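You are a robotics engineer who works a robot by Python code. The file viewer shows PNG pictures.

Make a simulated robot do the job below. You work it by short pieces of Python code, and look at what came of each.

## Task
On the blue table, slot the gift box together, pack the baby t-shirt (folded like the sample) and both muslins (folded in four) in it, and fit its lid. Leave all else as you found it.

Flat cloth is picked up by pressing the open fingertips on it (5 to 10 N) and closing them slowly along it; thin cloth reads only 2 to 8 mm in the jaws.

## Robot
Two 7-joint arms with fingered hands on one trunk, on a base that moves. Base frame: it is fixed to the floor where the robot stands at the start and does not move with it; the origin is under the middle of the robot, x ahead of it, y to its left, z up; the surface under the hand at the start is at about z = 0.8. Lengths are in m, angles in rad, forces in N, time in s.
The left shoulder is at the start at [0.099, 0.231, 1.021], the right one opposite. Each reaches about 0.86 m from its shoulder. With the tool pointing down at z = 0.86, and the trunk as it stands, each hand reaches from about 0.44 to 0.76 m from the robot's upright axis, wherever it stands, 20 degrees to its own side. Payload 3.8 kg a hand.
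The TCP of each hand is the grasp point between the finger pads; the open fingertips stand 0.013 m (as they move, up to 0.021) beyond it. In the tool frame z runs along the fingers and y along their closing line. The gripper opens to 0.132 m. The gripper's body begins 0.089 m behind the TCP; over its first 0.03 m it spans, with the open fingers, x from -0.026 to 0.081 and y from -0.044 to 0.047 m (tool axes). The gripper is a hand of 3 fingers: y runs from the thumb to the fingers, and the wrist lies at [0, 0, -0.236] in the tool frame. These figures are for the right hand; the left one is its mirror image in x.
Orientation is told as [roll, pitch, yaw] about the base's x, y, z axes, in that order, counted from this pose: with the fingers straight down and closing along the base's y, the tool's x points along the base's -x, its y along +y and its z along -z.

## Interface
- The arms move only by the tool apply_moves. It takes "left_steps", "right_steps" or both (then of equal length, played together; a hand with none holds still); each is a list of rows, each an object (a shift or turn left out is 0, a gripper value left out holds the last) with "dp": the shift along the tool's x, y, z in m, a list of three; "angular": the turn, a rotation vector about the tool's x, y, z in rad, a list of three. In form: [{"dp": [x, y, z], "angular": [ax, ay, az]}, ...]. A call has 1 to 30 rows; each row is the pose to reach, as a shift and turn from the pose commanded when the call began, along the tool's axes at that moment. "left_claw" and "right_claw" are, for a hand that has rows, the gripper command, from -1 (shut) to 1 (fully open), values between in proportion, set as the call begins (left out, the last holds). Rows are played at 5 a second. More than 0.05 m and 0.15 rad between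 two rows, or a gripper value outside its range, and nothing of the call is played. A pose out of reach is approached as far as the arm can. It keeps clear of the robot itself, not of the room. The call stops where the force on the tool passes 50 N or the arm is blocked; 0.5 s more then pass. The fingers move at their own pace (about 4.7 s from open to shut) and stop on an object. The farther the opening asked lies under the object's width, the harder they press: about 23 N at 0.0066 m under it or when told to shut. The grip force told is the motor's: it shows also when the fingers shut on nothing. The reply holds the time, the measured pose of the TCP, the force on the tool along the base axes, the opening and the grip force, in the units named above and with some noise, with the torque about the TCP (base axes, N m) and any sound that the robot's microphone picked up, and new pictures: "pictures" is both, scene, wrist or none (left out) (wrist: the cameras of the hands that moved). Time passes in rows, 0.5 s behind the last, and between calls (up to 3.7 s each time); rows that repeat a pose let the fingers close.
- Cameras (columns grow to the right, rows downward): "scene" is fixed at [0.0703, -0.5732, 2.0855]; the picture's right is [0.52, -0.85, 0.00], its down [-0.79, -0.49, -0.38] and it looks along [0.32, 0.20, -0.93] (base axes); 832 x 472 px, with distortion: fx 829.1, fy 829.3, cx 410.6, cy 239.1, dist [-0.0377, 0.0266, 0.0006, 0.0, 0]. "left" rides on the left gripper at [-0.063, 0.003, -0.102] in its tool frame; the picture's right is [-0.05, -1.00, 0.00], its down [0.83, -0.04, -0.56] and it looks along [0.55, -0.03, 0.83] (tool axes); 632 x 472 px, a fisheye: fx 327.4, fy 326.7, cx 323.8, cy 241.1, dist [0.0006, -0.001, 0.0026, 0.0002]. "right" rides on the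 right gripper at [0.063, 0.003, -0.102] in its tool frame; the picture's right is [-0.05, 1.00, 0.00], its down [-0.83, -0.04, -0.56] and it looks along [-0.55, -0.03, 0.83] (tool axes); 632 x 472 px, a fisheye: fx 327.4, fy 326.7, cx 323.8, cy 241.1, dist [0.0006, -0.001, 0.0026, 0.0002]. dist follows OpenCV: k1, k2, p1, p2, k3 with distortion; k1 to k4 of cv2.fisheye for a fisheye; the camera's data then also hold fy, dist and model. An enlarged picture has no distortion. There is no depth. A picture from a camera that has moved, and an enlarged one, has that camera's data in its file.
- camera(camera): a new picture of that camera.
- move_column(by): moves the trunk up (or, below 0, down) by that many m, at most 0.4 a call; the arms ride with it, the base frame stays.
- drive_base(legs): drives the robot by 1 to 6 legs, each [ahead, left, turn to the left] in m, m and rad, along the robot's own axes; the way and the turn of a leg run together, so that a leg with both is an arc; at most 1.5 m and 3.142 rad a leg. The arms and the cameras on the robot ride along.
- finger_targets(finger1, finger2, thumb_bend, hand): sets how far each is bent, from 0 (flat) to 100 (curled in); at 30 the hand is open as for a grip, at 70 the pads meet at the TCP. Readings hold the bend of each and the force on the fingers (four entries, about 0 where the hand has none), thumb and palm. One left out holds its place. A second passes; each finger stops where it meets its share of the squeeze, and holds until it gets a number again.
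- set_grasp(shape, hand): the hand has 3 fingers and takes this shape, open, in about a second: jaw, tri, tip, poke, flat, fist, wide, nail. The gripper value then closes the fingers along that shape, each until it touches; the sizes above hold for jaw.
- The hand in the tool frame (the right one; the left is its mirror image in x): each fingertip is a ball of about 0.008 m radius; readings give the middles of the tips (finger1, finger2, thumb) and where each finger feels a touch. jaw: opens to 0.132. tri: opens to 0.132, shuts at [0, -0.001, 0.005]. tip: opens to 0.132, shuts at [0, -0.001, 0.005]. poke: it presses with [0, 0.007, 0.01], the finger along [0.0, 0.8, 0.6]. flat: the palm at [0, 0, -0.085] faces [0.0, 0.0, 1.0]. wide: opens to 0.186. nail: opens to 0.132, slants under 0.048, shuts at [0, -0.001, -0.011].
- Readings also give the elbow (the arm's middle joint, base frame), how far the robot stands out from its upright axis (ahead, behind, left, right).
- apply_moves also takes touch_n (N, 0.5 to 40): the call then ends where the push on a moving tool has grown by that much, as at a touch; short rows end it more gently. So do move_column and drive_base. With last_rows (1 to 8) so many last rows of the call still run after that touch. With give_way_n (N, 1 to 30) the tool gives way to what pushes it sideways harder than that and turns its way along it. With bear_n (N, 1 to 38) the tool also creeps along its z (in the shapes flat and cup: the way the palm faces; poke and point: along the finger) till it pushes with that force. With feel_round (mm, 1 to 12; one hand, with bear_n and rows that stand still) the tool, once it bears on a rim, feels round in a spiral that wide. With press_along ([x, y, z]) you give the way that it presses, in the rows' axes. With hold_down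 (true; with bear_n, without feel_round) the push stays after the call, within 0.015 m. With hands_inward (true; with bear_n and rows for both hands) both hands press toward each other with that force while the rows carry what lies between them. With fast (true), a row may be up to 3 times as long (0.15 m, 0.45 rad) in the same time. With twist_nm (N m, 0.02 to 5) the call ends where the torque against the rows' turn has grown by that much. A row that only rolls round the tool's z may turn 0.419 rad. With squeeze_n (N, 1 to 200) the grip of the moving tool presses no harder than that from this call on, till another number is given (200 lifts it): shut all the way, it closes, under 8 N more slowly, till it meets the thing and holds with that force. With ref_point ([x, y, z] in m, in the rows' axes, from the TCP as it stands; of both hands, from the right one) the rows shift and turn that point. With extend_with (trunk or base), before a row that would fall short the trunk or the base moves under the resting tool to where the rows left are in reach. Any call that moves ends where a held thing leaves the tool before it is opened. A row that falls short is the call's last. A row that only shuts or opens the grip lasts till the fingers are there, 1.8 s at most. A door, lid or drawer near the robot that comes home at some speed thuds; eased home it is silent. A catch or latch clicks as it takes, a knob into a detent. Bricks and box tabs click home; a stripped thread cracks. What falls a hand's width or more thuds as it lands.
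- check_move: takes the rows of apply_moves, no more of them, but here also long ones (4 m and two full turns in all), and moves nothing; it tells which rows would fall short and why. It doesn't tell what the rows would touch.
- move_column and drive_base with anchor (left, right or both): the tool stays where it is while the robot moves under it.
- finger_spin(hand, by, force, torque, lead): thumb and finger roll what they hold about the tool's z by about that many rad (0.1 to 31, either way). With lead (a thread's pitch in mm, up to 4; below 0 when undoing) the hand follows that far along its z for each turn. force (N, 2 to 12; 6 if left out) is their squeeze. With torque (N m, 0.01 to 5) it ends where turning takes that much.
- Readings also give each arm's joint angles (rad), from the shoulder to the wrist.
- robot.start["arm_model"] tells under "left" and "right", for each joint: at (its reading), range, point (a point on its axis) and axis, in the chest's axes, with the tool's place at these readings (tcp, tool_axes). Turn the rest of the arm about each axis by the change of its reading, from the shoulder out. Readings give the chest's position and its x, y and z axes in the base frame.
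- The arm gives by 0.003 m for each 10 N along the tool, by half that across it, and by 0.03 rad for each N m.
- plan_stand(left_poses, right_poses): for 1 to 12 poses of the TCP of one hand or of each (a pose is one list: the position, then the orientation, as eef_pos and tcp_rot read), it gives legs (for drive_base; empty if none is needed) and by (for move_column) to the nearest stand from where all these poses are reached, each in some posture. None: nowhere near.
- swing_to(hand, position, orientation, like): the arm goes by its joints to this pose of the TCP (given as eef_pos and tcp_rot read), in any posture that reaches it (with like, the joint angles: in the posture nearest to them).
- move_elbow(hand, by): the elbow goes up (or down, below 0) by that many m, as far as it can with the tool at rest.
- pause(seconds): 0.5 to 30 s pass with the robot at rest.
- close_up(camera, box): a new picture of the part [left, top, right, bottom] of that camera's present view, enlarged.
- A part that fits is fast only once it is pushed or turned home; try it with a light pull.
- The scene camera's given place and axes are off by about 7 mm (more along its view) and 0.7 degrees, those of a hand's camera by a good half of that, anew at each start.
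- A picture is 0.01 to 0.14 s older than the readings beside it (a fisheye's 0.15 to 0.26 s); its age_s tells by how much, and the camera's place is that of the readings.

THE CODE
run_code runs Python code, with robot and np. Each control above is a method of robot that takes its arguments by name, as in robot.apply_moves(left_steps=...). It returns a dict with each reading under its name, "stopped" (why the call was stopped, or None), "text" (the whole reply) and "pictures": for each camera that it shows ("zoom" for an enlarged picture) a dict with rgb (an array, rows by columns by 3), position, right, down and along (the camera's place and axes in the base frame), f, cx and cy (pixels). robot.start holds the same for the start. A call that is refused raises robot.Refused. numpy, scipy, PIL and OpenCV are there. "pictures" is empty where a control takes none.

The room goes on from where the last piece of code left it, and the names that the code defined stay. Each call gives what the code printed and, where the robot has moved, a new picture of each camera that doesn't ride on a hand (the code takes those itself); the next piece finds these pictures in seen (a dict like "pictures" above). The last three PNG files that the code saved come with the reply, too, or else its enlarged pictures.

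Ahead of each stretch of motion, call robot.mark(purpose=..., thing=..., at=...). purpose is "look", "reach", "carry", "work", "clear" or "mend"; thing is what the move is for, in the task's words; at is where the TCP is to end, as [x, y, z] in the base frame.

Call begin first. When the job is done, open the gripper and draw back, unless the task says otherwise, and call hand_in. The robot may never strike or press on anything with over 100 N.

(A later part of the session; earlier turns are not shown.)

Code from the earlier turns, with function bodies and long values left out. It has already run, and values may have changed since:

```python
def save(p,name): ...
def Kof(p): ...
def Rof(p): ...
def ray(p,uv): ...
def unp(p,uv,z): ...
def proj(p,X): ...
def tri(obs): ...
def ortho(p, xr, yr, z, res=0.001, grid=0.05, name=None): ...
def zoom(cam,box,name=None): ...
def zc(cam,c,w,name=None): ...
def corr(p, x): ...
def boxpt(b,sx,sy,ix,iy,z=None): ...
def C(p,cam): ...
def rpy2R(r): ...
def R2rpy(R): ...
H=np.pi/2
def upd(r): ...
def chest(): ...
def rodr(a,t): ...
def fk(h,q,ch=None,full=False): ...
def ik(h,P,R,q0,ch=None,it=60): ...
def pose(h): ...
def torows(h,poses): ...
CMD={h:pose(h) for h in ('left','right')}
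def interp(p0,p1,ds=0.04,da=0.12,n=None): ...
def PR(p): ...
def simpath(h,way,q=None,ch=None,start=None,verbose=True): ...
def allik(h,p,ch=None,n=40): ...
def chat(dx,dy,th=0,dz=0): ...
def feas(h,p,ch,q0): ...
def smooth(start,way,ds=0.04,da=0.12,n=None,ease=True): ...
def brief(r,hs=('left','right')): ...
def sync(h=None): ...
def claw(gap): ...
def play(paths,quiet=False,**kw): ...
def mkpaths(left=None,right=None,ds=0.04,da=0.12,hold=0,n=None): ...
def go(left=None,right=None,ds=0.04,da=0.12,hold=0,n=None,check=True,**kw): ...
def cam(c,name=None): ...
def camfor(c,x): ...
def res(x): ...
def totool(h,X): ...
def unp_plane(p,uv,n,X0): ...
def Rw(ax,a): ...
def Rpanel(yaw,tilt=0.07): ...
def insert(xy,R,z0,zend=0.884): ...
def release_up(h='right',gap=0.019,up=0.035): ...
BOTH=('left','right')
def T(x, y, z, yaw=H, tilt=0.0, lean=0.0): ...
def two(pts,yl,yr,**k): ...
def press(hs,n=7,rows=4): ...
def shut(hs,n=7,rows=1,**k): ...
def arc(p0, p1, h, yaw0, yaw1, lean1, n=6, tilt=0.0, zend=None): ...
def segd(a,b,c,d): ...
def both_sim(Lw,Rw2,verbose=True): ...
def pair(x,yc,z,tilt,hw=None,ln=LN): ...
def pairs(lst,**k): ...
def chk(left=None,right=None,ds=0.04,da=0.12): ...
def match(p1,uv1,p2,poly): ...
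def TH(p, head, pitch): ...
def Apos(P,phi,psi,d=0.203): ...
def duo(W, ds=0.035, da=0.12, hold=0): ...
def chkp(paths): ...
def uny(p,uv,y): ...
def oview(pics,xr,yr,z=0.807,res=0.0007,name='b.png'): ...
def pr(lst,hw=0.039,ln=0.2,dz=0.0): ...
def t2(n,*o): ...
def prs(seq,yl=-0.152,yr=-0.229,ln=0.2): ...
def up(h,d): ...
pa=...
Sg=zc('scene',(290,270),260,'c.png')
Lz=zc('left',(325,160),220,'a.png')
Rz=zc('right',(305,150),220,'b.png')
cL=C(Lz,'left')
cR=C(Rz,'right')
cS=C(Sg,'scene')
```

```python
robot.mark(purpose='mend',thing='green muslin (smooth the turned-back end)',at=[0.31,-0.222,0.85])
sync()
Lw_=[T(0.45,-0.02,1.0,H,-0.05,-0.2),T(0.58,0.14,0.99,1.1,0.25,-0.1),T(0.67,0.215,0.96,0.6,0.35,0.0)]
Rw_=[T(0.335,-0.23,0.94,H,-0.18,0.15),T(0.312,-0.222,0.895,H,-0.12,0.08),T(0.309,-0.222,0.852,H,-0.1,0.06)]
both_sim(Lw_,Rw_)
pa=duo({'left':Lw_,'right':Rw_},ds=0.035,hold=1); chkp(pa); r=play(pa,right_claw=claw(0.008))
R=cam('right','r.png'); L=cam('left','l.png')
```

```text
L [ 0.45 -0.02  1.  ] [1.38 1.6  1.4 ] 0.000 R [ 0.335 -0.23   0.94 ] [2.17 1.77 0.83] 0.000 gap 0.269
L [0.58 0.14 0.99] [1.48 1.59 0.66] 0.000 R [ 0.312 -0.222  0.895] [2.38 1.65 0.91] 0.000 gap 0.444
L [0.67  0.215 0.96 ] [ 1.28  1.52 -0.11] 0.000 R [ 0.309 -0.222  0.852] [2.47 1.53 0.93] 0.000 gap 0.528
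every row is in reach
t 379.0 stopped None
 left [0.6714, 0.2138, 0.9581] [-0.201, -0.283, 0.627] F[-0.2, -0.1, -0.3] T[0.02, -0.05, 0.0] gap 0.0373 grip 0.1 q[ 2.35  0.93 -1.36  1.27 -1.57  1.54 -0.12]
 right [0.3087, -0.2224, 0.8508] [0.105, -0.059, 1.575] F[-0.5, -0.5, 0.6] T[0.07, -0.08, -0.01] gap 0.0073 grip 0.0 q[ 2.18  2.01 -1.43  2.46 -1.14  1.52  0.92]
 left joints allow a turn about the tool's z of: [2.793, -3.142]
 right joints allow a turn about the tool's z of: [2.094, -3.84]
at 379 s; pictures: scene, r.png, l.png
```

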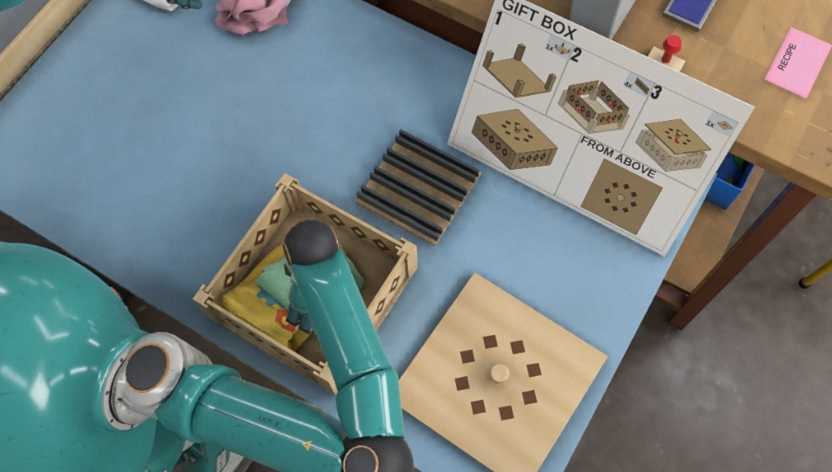

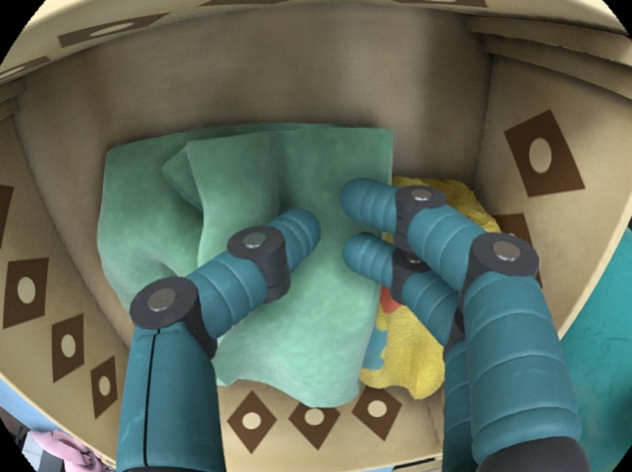

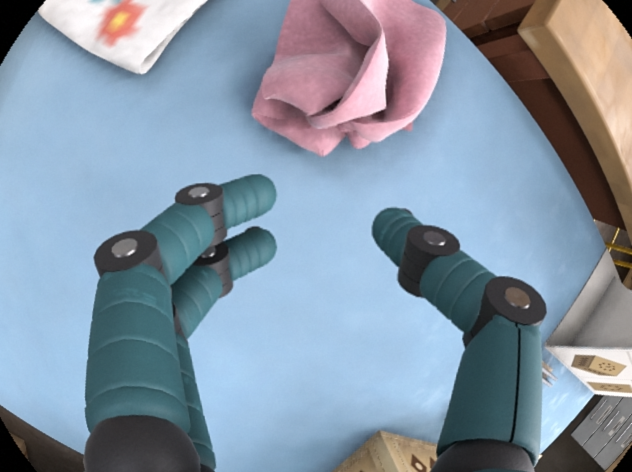

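```python
r=go(right=[T(0.309,-0.222,0.841,H,-0.08,0.06)],ds=0.006,quiet=True)
N=13
r=play({'right':[T(0.309+0.035*min(1,(i+1)/12),-0.222,0.841+0.003*i/N,H,-0.08,0.06) for i in range(N)]},right_claw=claw(0.078))
R=cam('right','r.png')
```

```text
t 382.8 stopped None
 right [0.3444, -0.2218, 0.8434] [0.079, -0.061, 1.578] F[-0.3, -0.7, 0.4] T[0.1, -0.05, -0.02] gap 0.0795 grip 0.2 q[ 2.14  1.93 -1.43  2.37 -1.19  1.49  0.9 ]
 right joints allow a turn about the tool's z of: [2.094, -3.84]
at 383 s; pictures: scene, r.png
```

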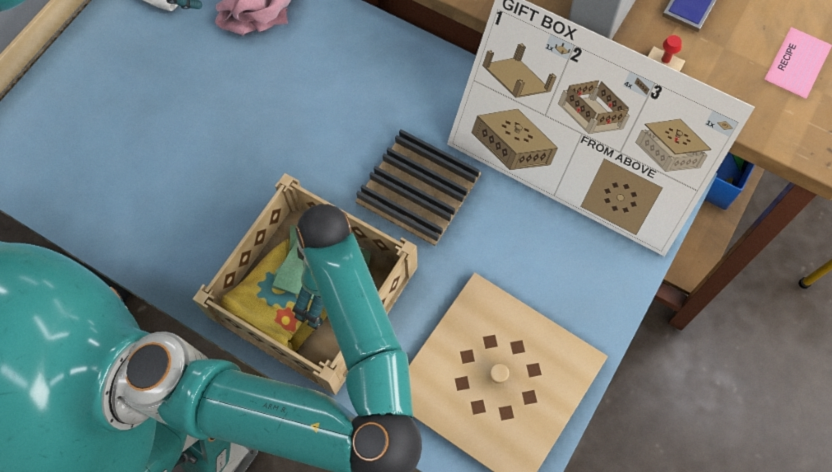

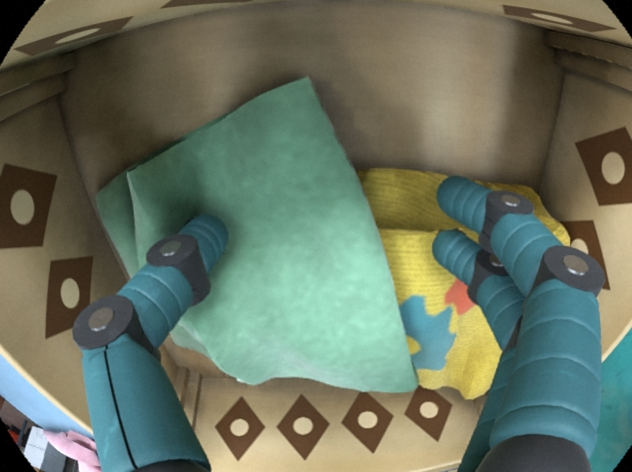

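```python
robot.mark(purpose='clear',thing='green muslin',at=[0.37,-0.2,0.97])
r=go(right=[T(0.344,-0.222,0.885,H,-0.08,0.06),T(0.37,-0.19,0.97,H,-0.05,0.05)],ds=0.02,hold=2)
R=cam('right','r.png'); Sg=zc('scene',(310,270),260,'c.png')
```

```text
t 385.1 stopped None
 right [0.3703, -0.1894, 0.9699] [0.047, -0.053, 1.576] F[-0.3, -0.6, 0.2] T[0.09, -0.06, -0.01] gap 0.0795 grip 0.0 q[ 2.33  1.74 -1.19  2.15 -0.97  1.81  1.04]
 right joints allow a turn about the tool's z of: [1.92, -4.014]
at 385 s; pictures: scene, r.png, c.png
```

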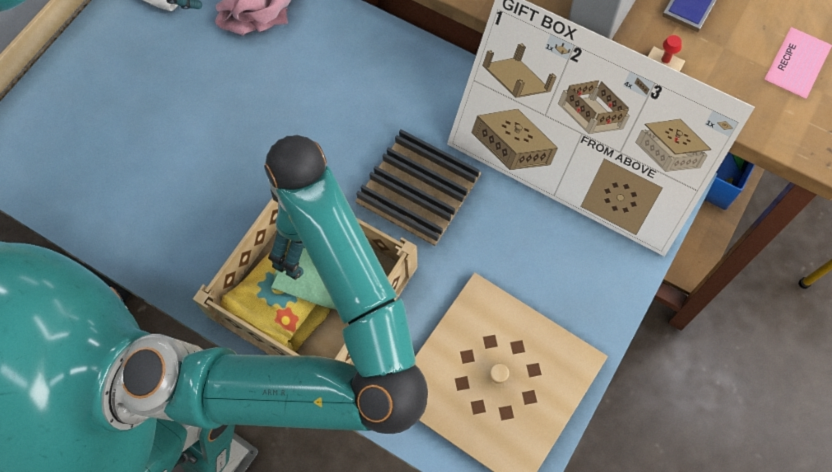

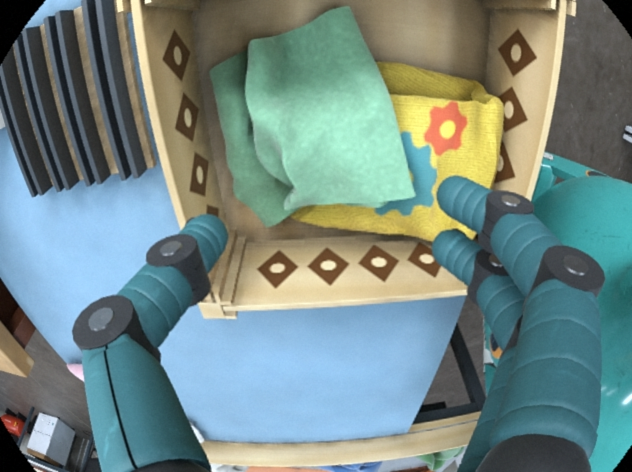

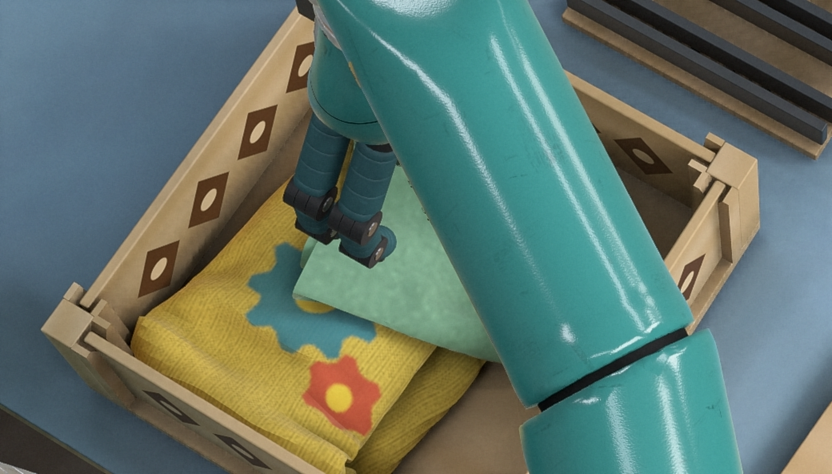

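```python
Rz=zc('right',(315,120),250,'b.png'); cR=C(Rz,'right'); cS=C(Sg,'scene')
oview([cR],(0.22,0.47),(-0.32,-0.06),z=0.84,res=0.0004,name='c.png')
```

```text
at 385 s; pictures: b.png, c.png
```

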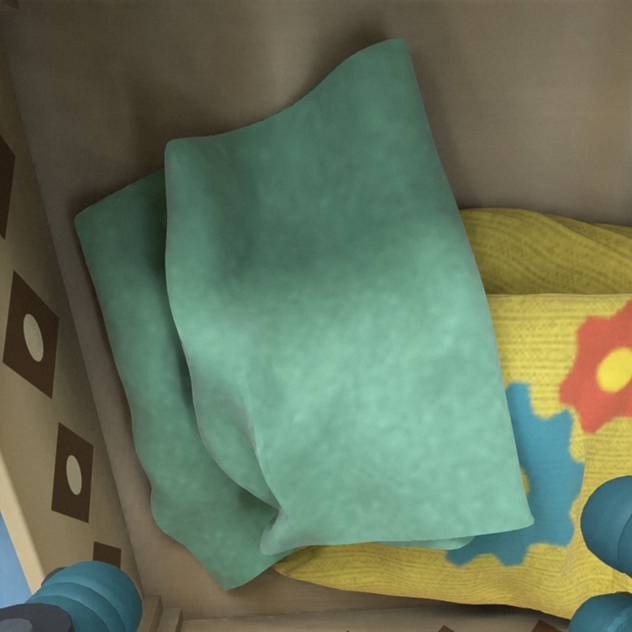

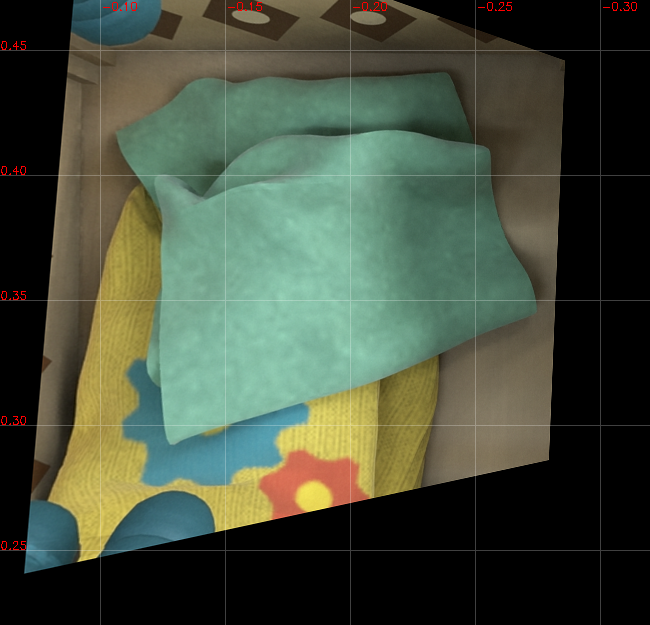

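```python
robot.mark(purpose='mend',thing='green muslin (take it by the fold to straighten its ends)',at=[0.31,-0.15,0.87])
sync(); yw=H+0.33
Lw_=[T(0.56,0.11,1.0,1.15,0.2,-0.1),T(0.40,-0.07,0.99,1.7,-0.05,-0.15),T(0.312,-0.145,0.925,yw,-0.1,-0.12)]
Rw_=[T(0.37,-0.21,0.96,H+0.1,-0.05,0.08),T(0.367,-0.235,0.94,H+0.25,-0.05,0.1),T(0.364,-0.245,0.915,yw,-0.05,0.1)]
both_sim(Lw_,Rw_)
pa=duo({'left':Lw_,'right':Rw_},ds=0.04,hold=1); chkp(pa); r=play(pa,right_claw=claw(0.03),left_claw=claw(0.026))
L=cam('left','l.png'); R=cam('right','r.png'); Sg=zc('scene',(310,270),260,'c.png')
```

```text
L [0.56 0.11 1.  ] [1.44 1.65 0.75] 0.000 R [ 0.37 -0.21  0.96] [2.15 1.78 0.85] 0.000 gap 0.377
L [ 0.4  -0.07  0.99] [1.37 1.63 1.69] 0.000 R [ 0.367 -0.235  0.94 ] [2.16 1.73 0.58] 0.000 gap 0.196
L [ 0.312 -0.145  0.925] [1.37 1.52 2.09] 0.000 R [ 0.364 -0.245  0.915] [2.2  1.66 0.45] 0.000 gap 0.131
every row is in reach
t 388.6 stopped None
 left [0.3109, -0.1442, 0.9247] [0.131, 0.084, 1.901] F[-0.1, -0.4, -0.5] T[0.04, 0.02, 0.01] gap 0.0264 grip 0.0 q[ 2.6   0.21 -1.32  1.39 -1.09  1.44  2.06]
 right [0.3634, -0.2452, 0.9145] [0.019, -0.108, 1.895] F[-0.3, -0.4, 0.4] T[0.06, -0.06, 0.0] gap 0.0290 grip 0.1 q[ 2.15  1.96 -1.25  2.2  -1.05  1.66  0.46]
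 left joints allow a turn about the tool's z of: [5.061, -1.222]
 right joints allow a turn about the tool's z of: [2.443, -3.316]
at 389 s; pictures: scene, l.png, r.png, c.png
```

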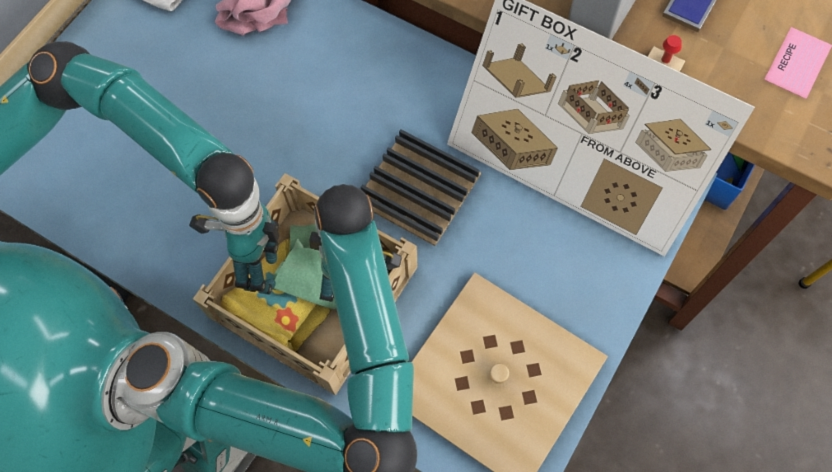

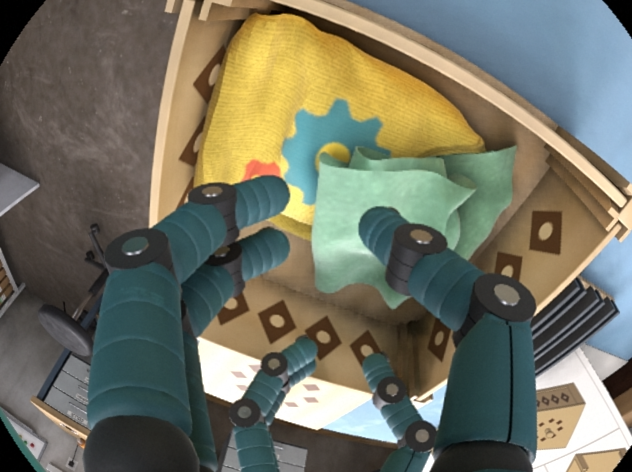

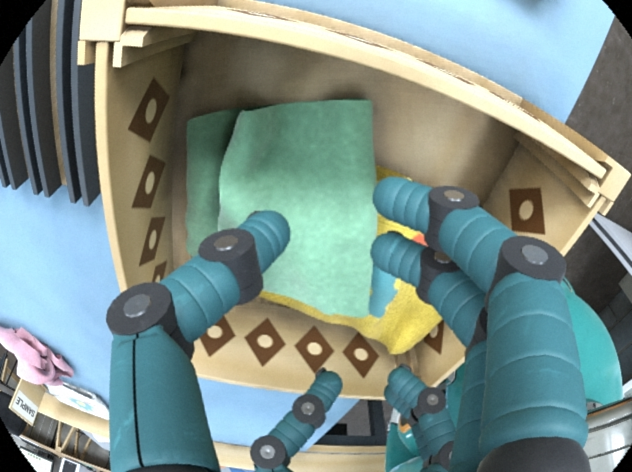

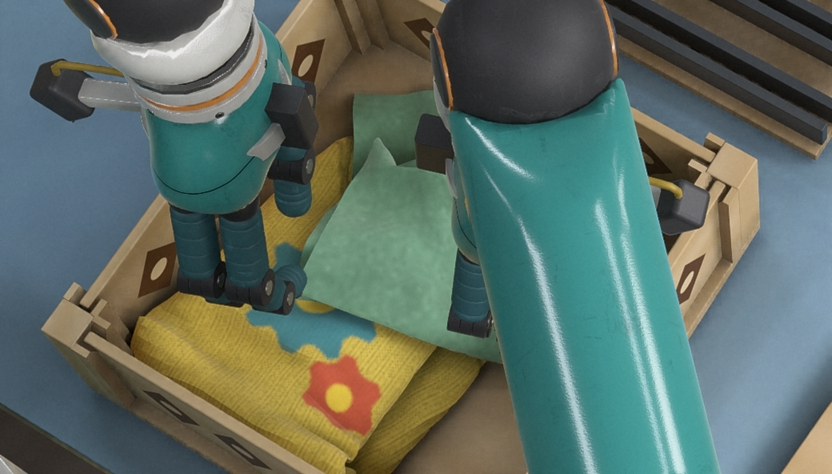

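```python
Lz=zc('left',(400,200),250,'a.png'); Rz=zc('right',(300,205),260,'b.png')
cL=C(L,'left'); cR=C(R,'right'); cS=C(Sg,'scene')
t2('spine L',(cL,(319,155)),(cR,(369,316)),(cS,(293,295)))
t2('spine R',(cL,(318,290)),(cR,(371,101)))
t2('top R',(cL,(394,308)),(cR,(243,111)))
t2('inner loop L',(cL,(357,148)),(cS,(302,255)))
t2('B',(cL,(516,146)),(cS,(354,96)))
t2('A',(cL,(476,184)),(cS,(378,138)))
t2('red',(cL,(262,178)),(cS,(338,397)))
t2('yellow dot',(cL,(333,157)),(cS,(316,297)))
```

```text
spine L [ 0.301 -0.145  0.868] [0.0027 0.0018 0.0015]
spine R [ 0.344 -0.276  0.831] [0.0012 0.0012]
top R [ 0.408 -0.257  0.84 ] [0.0026 0.0026]
inner loop L [ 0.319 -0.136  0.862] [0.0039 0.0039]
B [ 0.417 -0.096  0.821] [0.0023 0.0023]
A [ 0.396 -0.128  0.843] [0.0029 0.0029]
red [ 0.272 -0.186  0.844] [0.0018 0.0018]
yellow dot [ 0.308 -0.15   0.851] [0.002 0.002]
at 389 s; pictures: a.png, b.png
```

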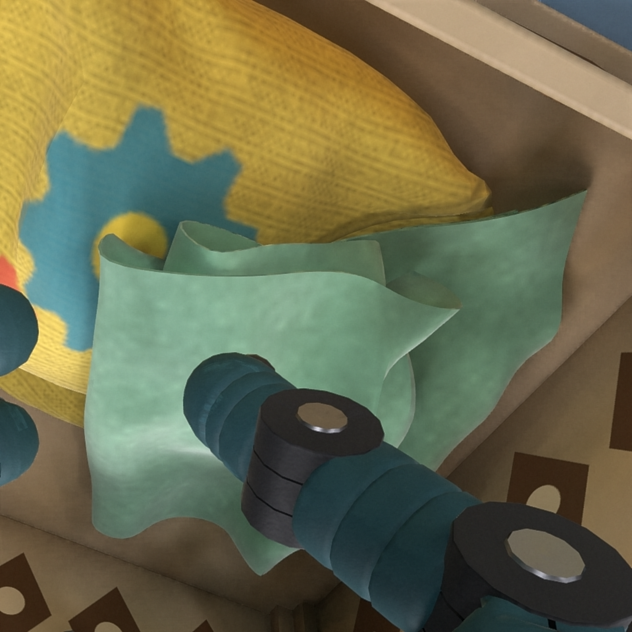

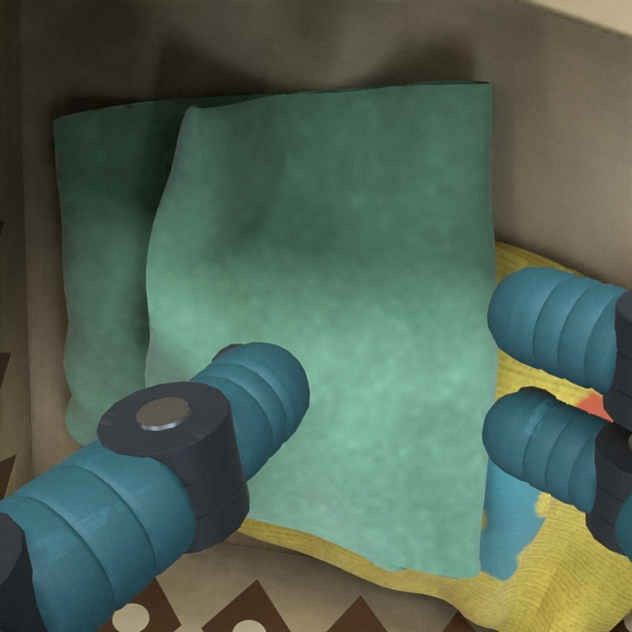

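```python
pa=duo({'left':[T(0.319,-0.157,0.8695,H+0.33,-0.03,-0.2)],'right':[T(0.359,-0.254,0.837,H+0.12,0.0,0.0)]},ds=0.015); chkp(pa)
r=play(pa,left_claw=claw(0.034),touch_n=8)
L=zc('left',(330,220),280,'a.png'); R=zc('right',(320,200),280,'b.png')
```

```text
t 392.2 stopped None
 left [0.3177, -0.156, 0.8697] [0.098, 0.176, 1.901] F[-0.1, -0.1, -0.5] T[-0.01, 0.0, 0.01] gap 0.0340 grip 0.0 q[ 2.53  0.21 -1.4   1.5  -1.24  1.26  2.13]
 right [0.3587, -0.2552, 0.8365] [0.005, 0.007, 1.686] F[-0.1, -0.4, 0.3] T[0.06, -0.02, 0.0] gap 0.0294 grip 0.1 q[ 1.99  1.99 -1.32  2.37 -1.3   1.47  0.73]
 left joints allow a turn about the tool's z of: [5.061, -1.222]
 right joints allow a turn about the tool's z of: [2.269, -3.665]
at 392 s; pictures: scene, a.png, b.png
```

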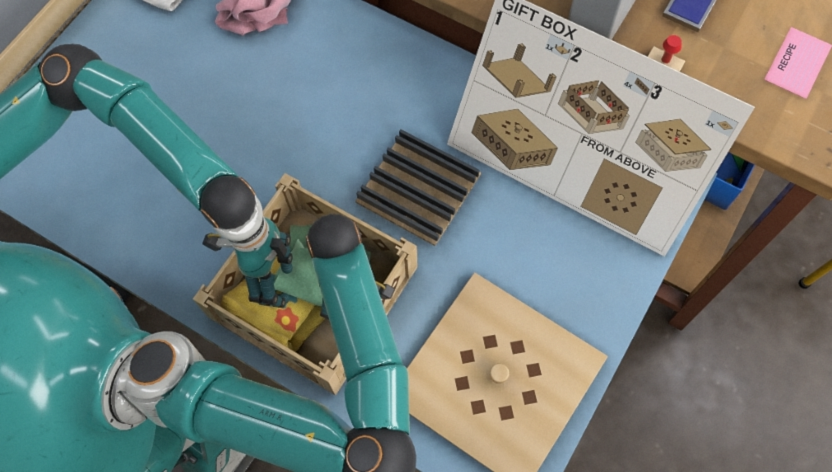

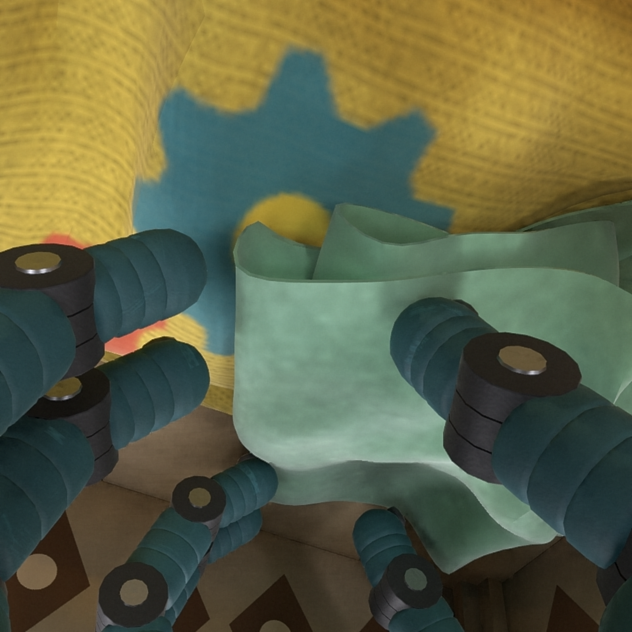

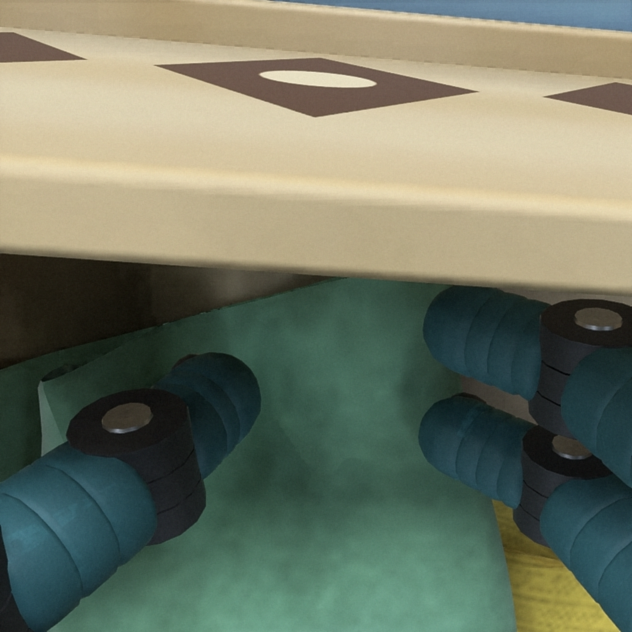

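```python
r=go(left=[T(0.320,-0.160,0.867,H+0.33,-0.06,-0.2)],right=[T(0.359,-0.254,0.831,H+0.12,0.0,0.0)],quiet=True)
sync('right'); r=press(['right'],n=5,rows=3)
r=play({h:[CMD[h]]*5 for h in BOTH},left_claw=-1,right_claw=-1)
L=zc('left',(330,220),280,'a.png'); R=zc('right',(320,240),240,'b.png')
```

```text
t 393.9 stopped None
 right [0.3588, -0.2551, 0.8279] [0.003, 0.004, 1.687] F[-0.2, -0.7, 3.1] T[0.13, -0.04, 0.01] gap 0.0297 grip 0.0 q[ 1.97  1.98 -1.33  2.37 -1.32  1.44  0.73]
 right joints allow a turn about the tool's z of: [2.269, -3.665]
t 397.0 stopped None
 left [0.3191, -0.159, 0.8673] [0.12, 0.173, 1.906] F[0.2, -1.2, -0.2] T[0.0, -0.02, 0.01] gap 0.0000 grip 23.2 q[ 2.52  0.2  -1.4   1.48 -1.23  1.27  2.11]
 right [0.3586, -0.2546, 0.8284] [0.002, 0.004, 1.687] F[-0.4, -0.1, 6.1] T[0.12, -0.07, 0.02] gap 0.0000 grip 23.3 q[ 1.97  1.99 -1.33  2.37 -1.32  1.44  0.73]
 left joints allow a turn about the tool's z of: [5.061, -1.222]
 right joints allow a turn about the tool's z of: [2.269, -3.665]
at 397 s; pictures: scene, a.png, b.png
```

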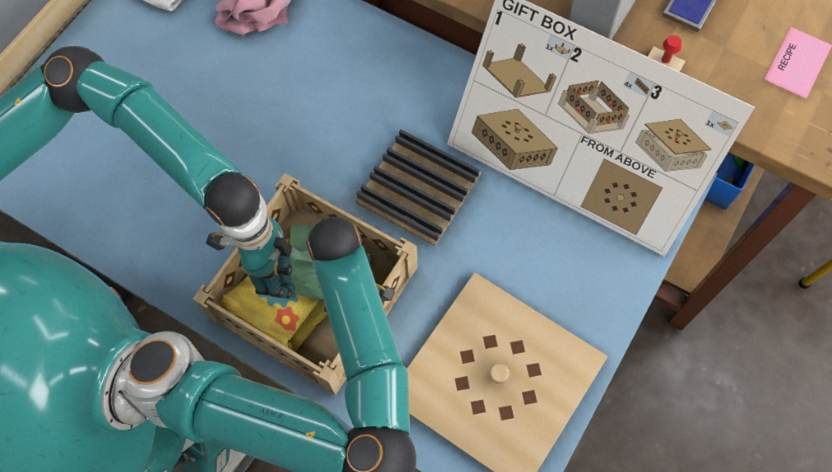

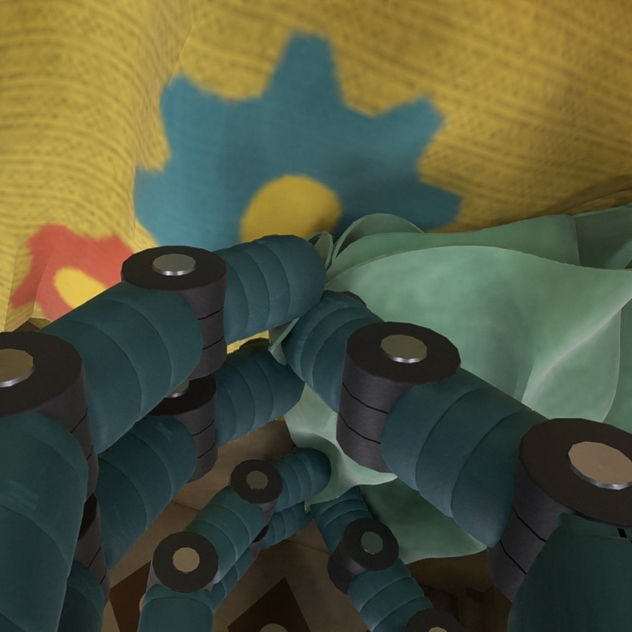

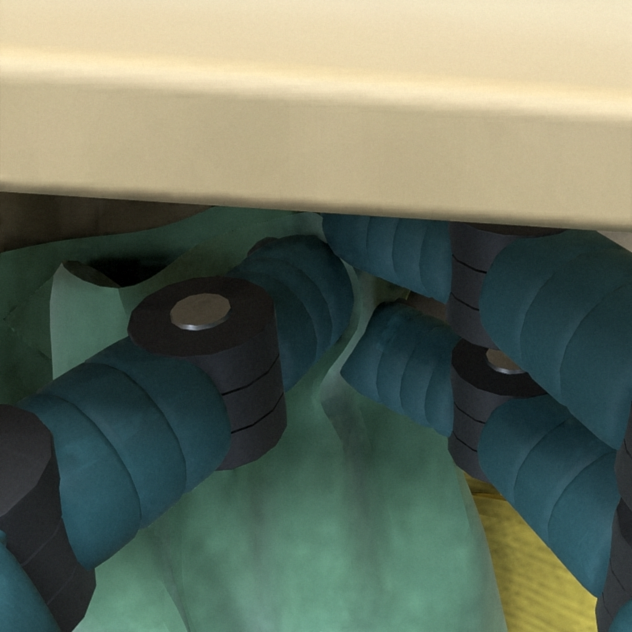

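```python
Lw_=[T(0.328,-0.156,0.89,H+0.3,-0.05,-0.2),T(0.352,-0.143,0.95,H+0.15,0.0,-0.18),T(0.365,-0.135,1.035,H,0.05,-0.16)]
Rw_=[T(0.362,-0.252,0.872,H+0.14,0.0,0.02),T(0.368,-0.245,0.947,H+0.1,0.0,0.1),T(0.365,-0.238,1.035,H,0.05,0.14)]
pa=duo({'left':Lw_,'right':Rw_},ds=0.025,hold=3); chkp(pa); print(np.round([np.linalg.norm(a[0]-b[0]) for a,b in zip(pa['left'],pa['right'])],3)); r=play(pa)
L=zc('left',(300,170),330,'a.png'); R=zc('right',(330,170),330,'b.png'); Sg=zc('scene',(290,240),260,'c.png')
```

```text
[0.106 0.103 0.102 0.103 0.103 0.103 0.103 0.103 0.103 0.103 0.103 0.103]
t 399.5 stopped None
 left [0.3632, -0.1341, 1.0353] [-0.054, 0.159, 1.567] F[-0.1, -0.3, -0.8] T[0.02, -0.01, 0.02] gap 0.0000 grip 23.0 q[ 2.74  0.26 -1.23  1.19 -1.12  1.63  1.61]
 right [0.3639, -0.238, 1.034] [-0.052, -0.136, 1.574] F[-0.5, -0.4, 0.2] T[0.04, -0.08, -0.01] gap 0.0000 grip 22.6 q[ 2.24  1.88 -0.93  2.02 -0.91  1.92  0.88]
 left joints allow a turn about the tool's z of: [4.538, -1.571]
 right joints allow a turn about the tool's z of: [2.094, -3.84]
at 401 s; pictures: scene, a.png, b.png, c.png
```

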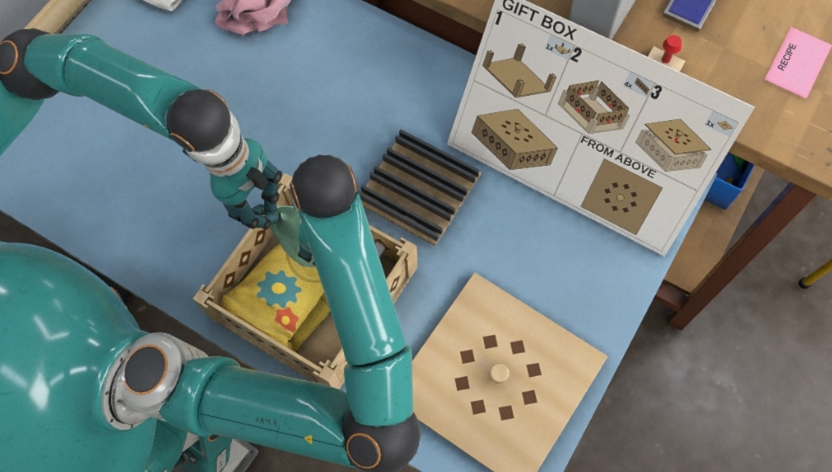

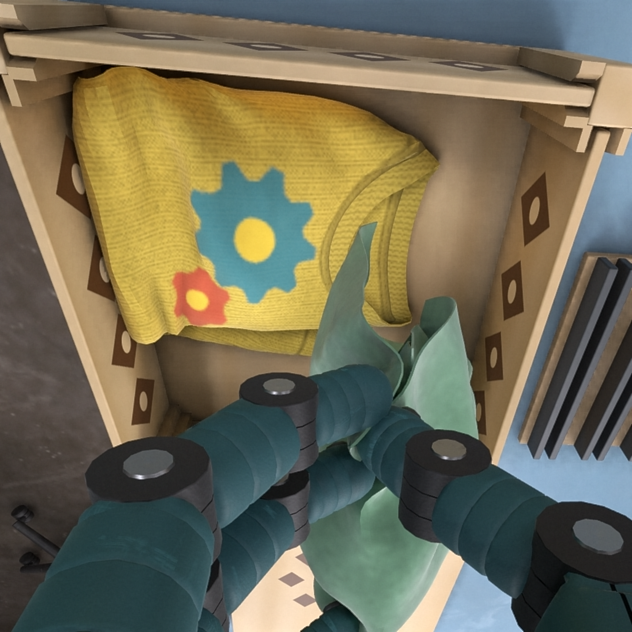

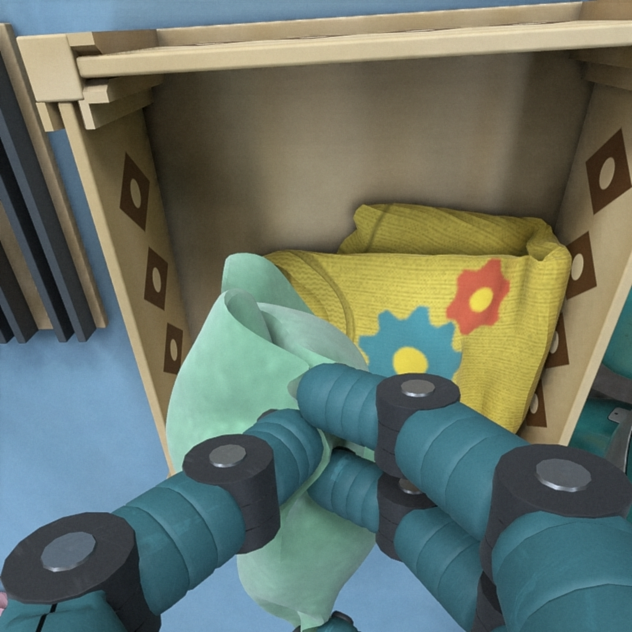

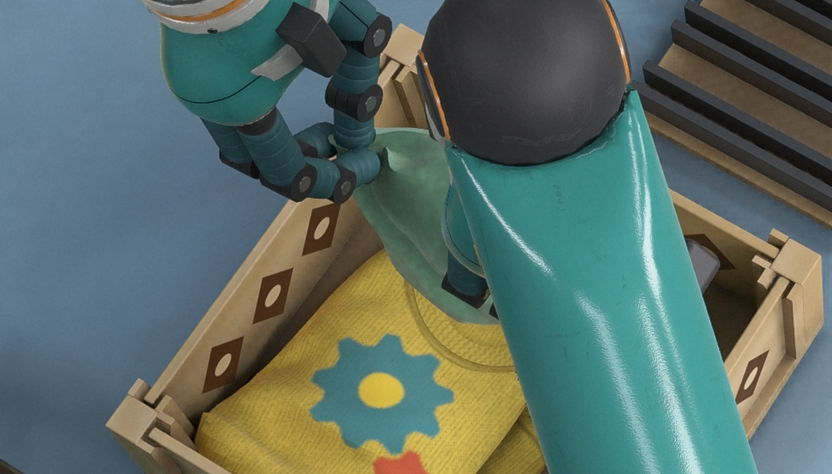

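```python
L2=zc('left',(340,165),120,'a.png'); R2=zc('right',(315,175),120,'b.png')
```

```text
at 401 s; pictures: a.png, b.png
```

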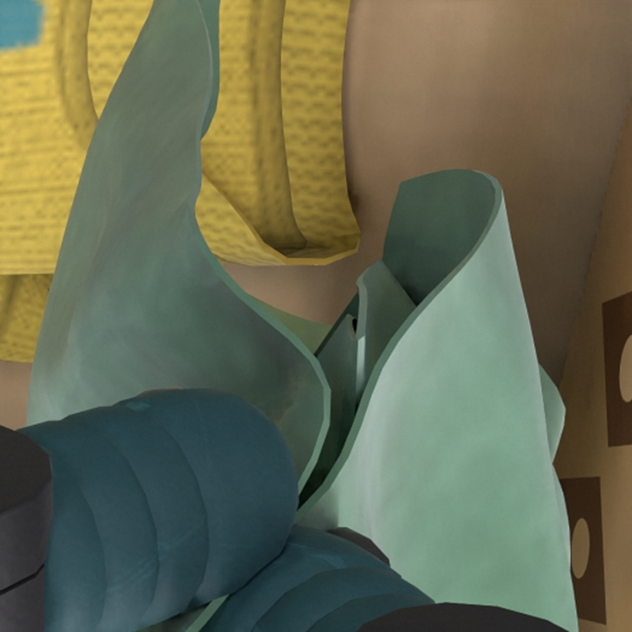

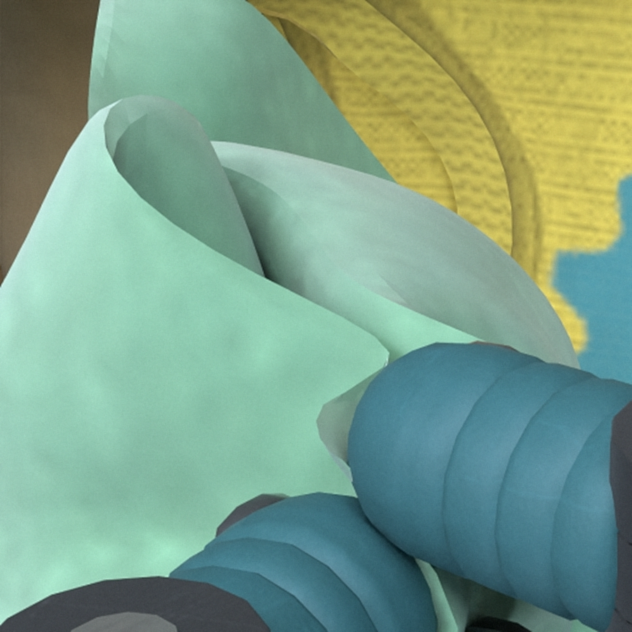

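```python
cL=C(L,'left'); cR=C(R,'right'); cL2=C(L2,'left'); cR2=C(R2,'right'); cS=C(Sg,'scene')
t2('R loop',(cR2,(135,100)),(cL2,(562,410)))
t2('B corner',(cL,(374,223)),(cS,(410,283)))
print(match(cL,(374,223),cS,[(385,248),(410,283),(455,320),(495,324)]))
for nm,p,uv in [('B',cL,(374,223)),('Lloop',cL2,(475,172)),('Rloop',cR2,(135,100)),('Bspine',cR,(228,256))]:
    print(nm,np.round(unp(p,[uv]*5,[0.88,0.90,0.92,0.94,0.96]),3).tolist())
```

```text
R loop [ 0.422 -0.21   0.878] [0.0118 0.0118]
B corner [ 0.368 -0.135  0.862] [0.0037 0.0037]
(array([ 0.3751, -0.153 ,  0.8059]), 7.3555842961537764e-06, array([468.7931, 321.3793]))
B [[0.37, -0.131, 0.88], [0.368, -0.125, 0.9], [0.367, -0.119, 0.92], [0.366, -0.112, 0.94], [0.364, -0.106, 0.96]]
Lloop [[0.41, -0.166, 0.88], [0.406, -0.157, 0.9], [0.401, -0.148, 0.92], [0.396, -0.139, 0.94], [0.392, -0.13, 0.96]]
Rloop [[0.409, -0.213, 0.88], [0.405, -0.221, 0.9], [0.401, -0.23, 0.92], [0.397, -0.238, 0.94], [0.393, -0.246, 0.96]]
Bspine [[0.409, -0.23, 0.88], [0.405, -0.237, 0.9], [0.401, -0.244, 0.92], [0.396, -0.25, 0.94], [0.392, -0.257, 0.96]]
at 401 s; pictures: none, as the robot has not moved
```

```python
Lw_,Rw_=pr([(0.41,-0.183,1.003,0.12),(0.47,-0.18,0.997,0.25),(0.525,-0.178,0.99,0.38)],hw=0.0515,ln=0.15)
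both_sim(Lw_,Rw_)
pa=duo({'left':Lw_,'right':Rw_},ds=0.022,hold=3); chkp(pa); r=play(pa)
L=zc('left',(300,170),330,'a.png'); R=zc('right',(330,170),330,'b.png'); Sg=zc('scene',(350,190),260,'c.png')
```

```text
L [ 0.41  -0.131  1.003] [1.18 1.56 1.54] 0.000 R [ 0.41  -0.235  1.003] [2.01 1.77 0.82] 0.000 gap 0.133
L [ 0.47  -0.128  0.997] [1.1  1.52 1.46] 0.000 R [ 0.47  -0.232  0.997] [1.95 1.66 0.79] 0.000 gap 0.132
L [ 0.525 -0.126  0.99 ] [1.03 1.46 1.4 ] 0.000 R [ 0.525 -0.23   0.99 ] [1.89 1.54 0.77] 0.000 gap 0.131
every row is in reach
t 403.0 stopped None
 left [0.5242, -0.1253, 0.9905] [-0.38, 0.152, 1.569] F[0.1, -0.2, -0.6] T[0.01, -0.01, 0.0] gap 0.0000 grip 23.1 q[ 2.65  0.25 -1.42  1.04 -1.44  1.46  1.4 ]
 right [0.5243, -0.2295, 0.989] [-0.382, -0.15, 1.573] F[-0.3, -0.7, 0.0] T[0.08, -0.05, 0.03] gap 0.0000 grip 23.0 q[ 2.14  1.74 -1.09  1.91 -1.33  1.5   0.77]
 left joints allow a turn about the tool's z of: [4.363, -1.571]
 right joints allow a turn about the tool's z of: [2.094, -3.665]
at 403 s; pictures: scene, a.png, b.png, c.png
```

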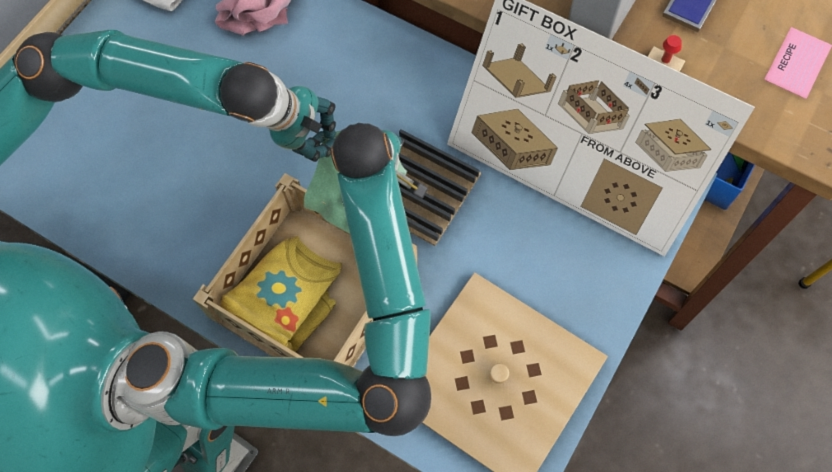

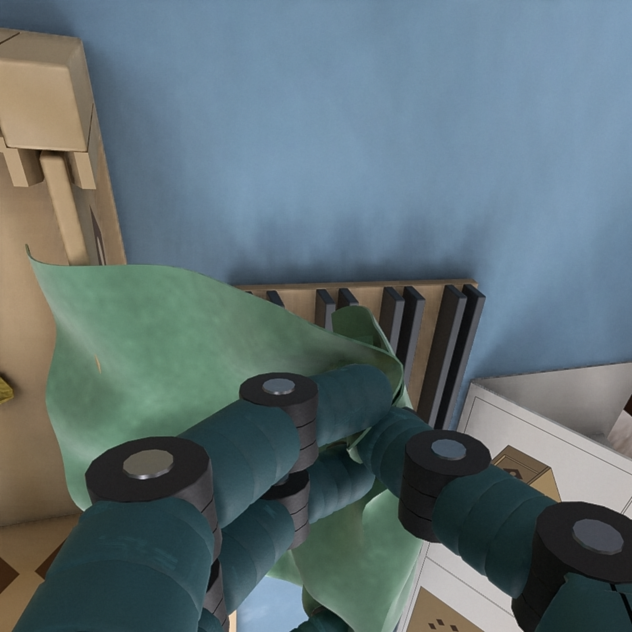

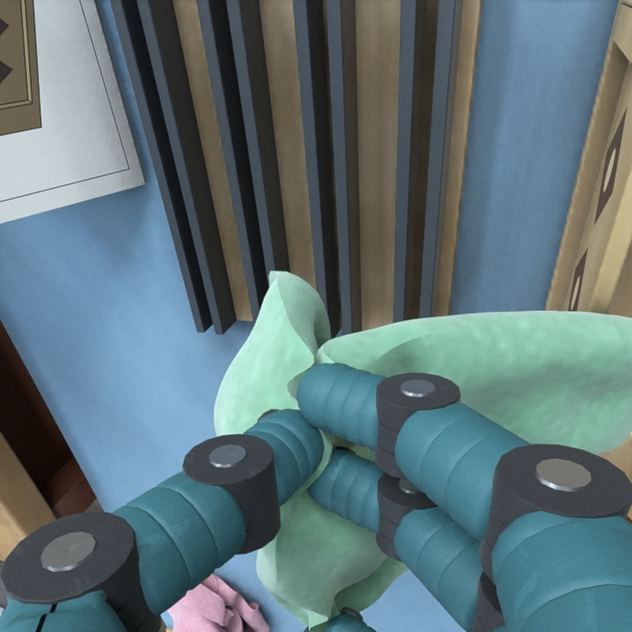

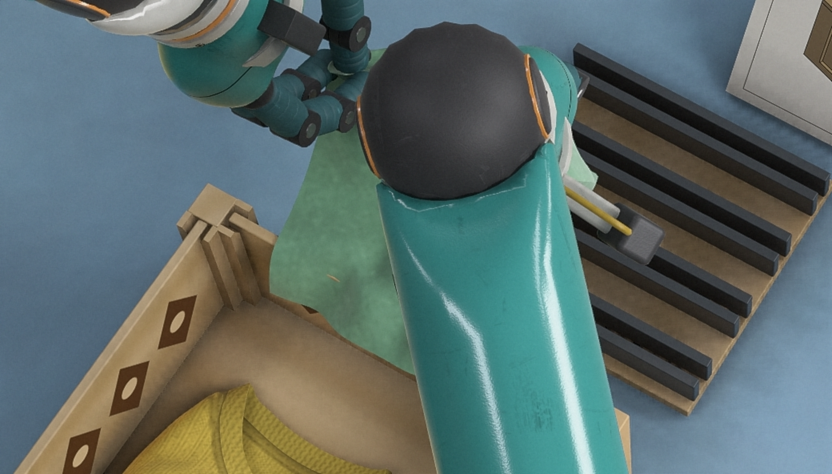

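```python
L2=zc('left',(330,185),110,'a.png'); R2=zc('right',(320,175),110,'b.png'); R3=zc('right',(315,290),120,'c.png')
```

```text
at 403 s; pictures: a.png, b.png, c.png
```

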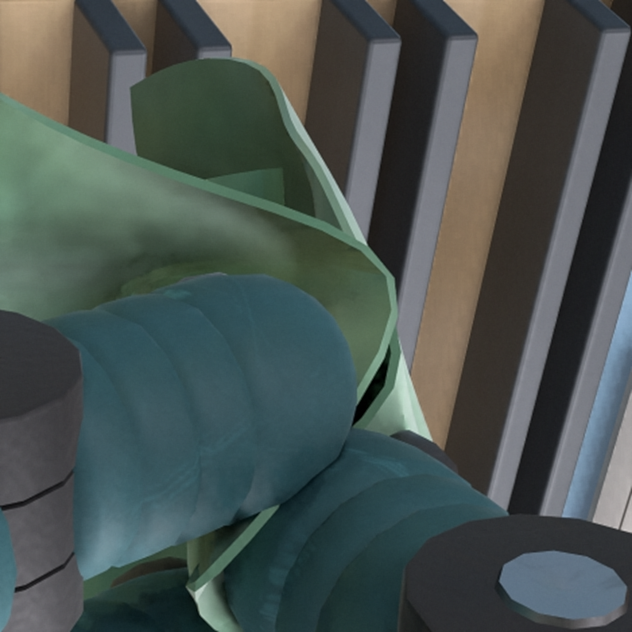

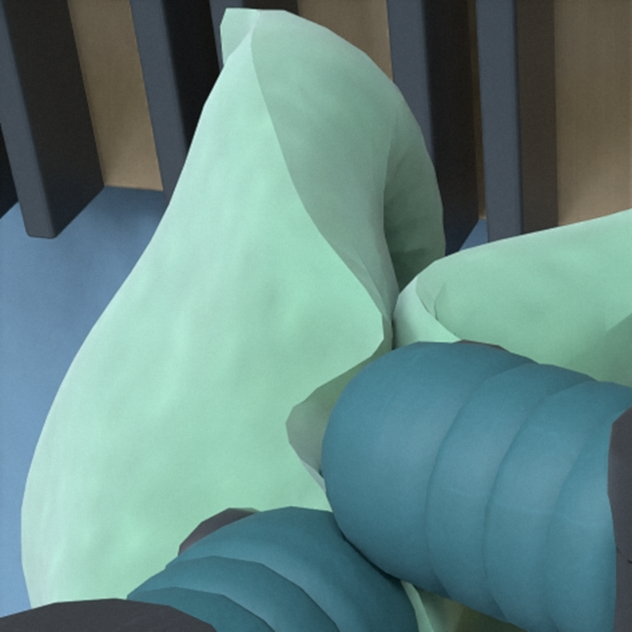

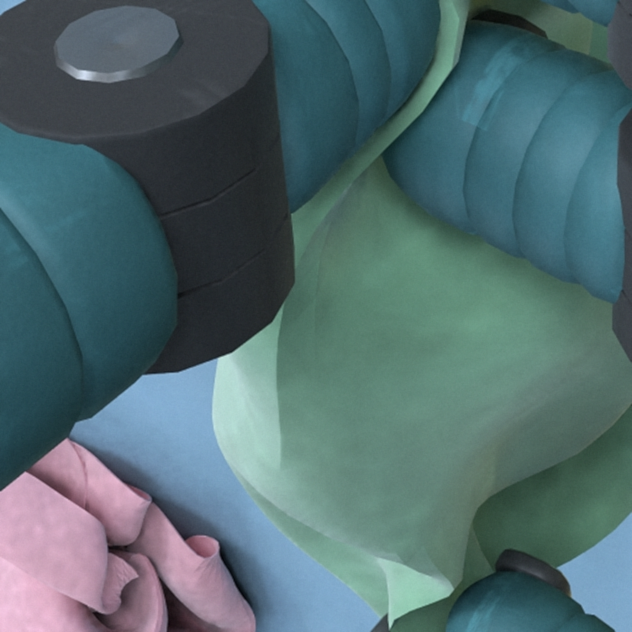

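```python
robot.mark(purpose='mend',thing='green muslin (back to the table to fold afresh)',at=[0.42,0.13,0.83])
Lw_,Rw_=pr([(0.555,-0.14,1.02,0.35),(0.575,0.02,1.0,0.25),(0.575,0.125,0.955,0.15),(0.535,0.13,0.905,0.15),(0.47,0.13,0.86,0.25),(0.425,0.13,0.832,0.35)],hw=0.0515,ln=0.15)
both_sim(Lw_,Rw_)
pa=duo({'left':Lw_,'right':Rw_},ds=0.03,hold=1); chkp(pa); r=play(pa)
L=cam('left','l.png'); R=cam('right','r.png')
```

```text
L [ 0.555 -0.088  1.02 ] [0.96 1.51 1.26] 0.000 R [ 0.555 -0.192  1.02 ] [1.73 1.63 0.81] 0.000 gap 0.131
L [0.575 0.072 1.   ] [1.37 1.48 1.17] 0.000 R [ 0.575 -0.032  1.   ] [1.59 1.65 1.07] 0.000 gap 0.132
L [0.575 0.177 0.955] [1.53 1.45 1.02] 0.000 R [0.575 0.073 0.955] [1.41 1.63 1.16] 0.000 gap 0.133
L [0.535 0.182 0.905] [1.78 1.34 1.16] 0.000 R [0.535 0.078 0.905] [1.66 1.57 1.33] 0.000 gap 0.133
L [0.47  0.182 0.86 ] [2.17 1.21 1.49] 0.000 R [0.47  0.078 0.86 ] [2.04 1.52 1.64] 0.000 gap 0.132
L [0.425 0.182 0.832] [2.43 1.2  1.79] 0.000 R [0.425 0.078 0.832] [2.27 1.52 1.9 ] 0.000 gap 0.131
every row is in reach
t 407.3 stopped None
 left [0.4243, 0.182, 0.832] [-0.344, 0.155, 1.566] F[0.0, 0.0, -0.5] T[-0.01, -0.04, 0.02] gap 0.0000 grip 22.7 q[ 2.26  1.24 -1.47  2.43 -1.74  1.28  1.76]
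 right [0.4238, 0.0782, 0.8301] [-0.346, -0.148, 1.578] F[-0.1, -0.5, 0.6] T[0.06, -0.01, 0.04] gap 0.0000 grip 22.9 q[ 2.2   0.91 -1.35  2.27 -1.78  1.45  1.91]
 left joints allow a turn about the tool's z of: [4.712, -1.222]
 right joints allow a turn about the tool's z of: [1.047, -4.887]
at 407 s; pictures: scene, l.png, r.png
```

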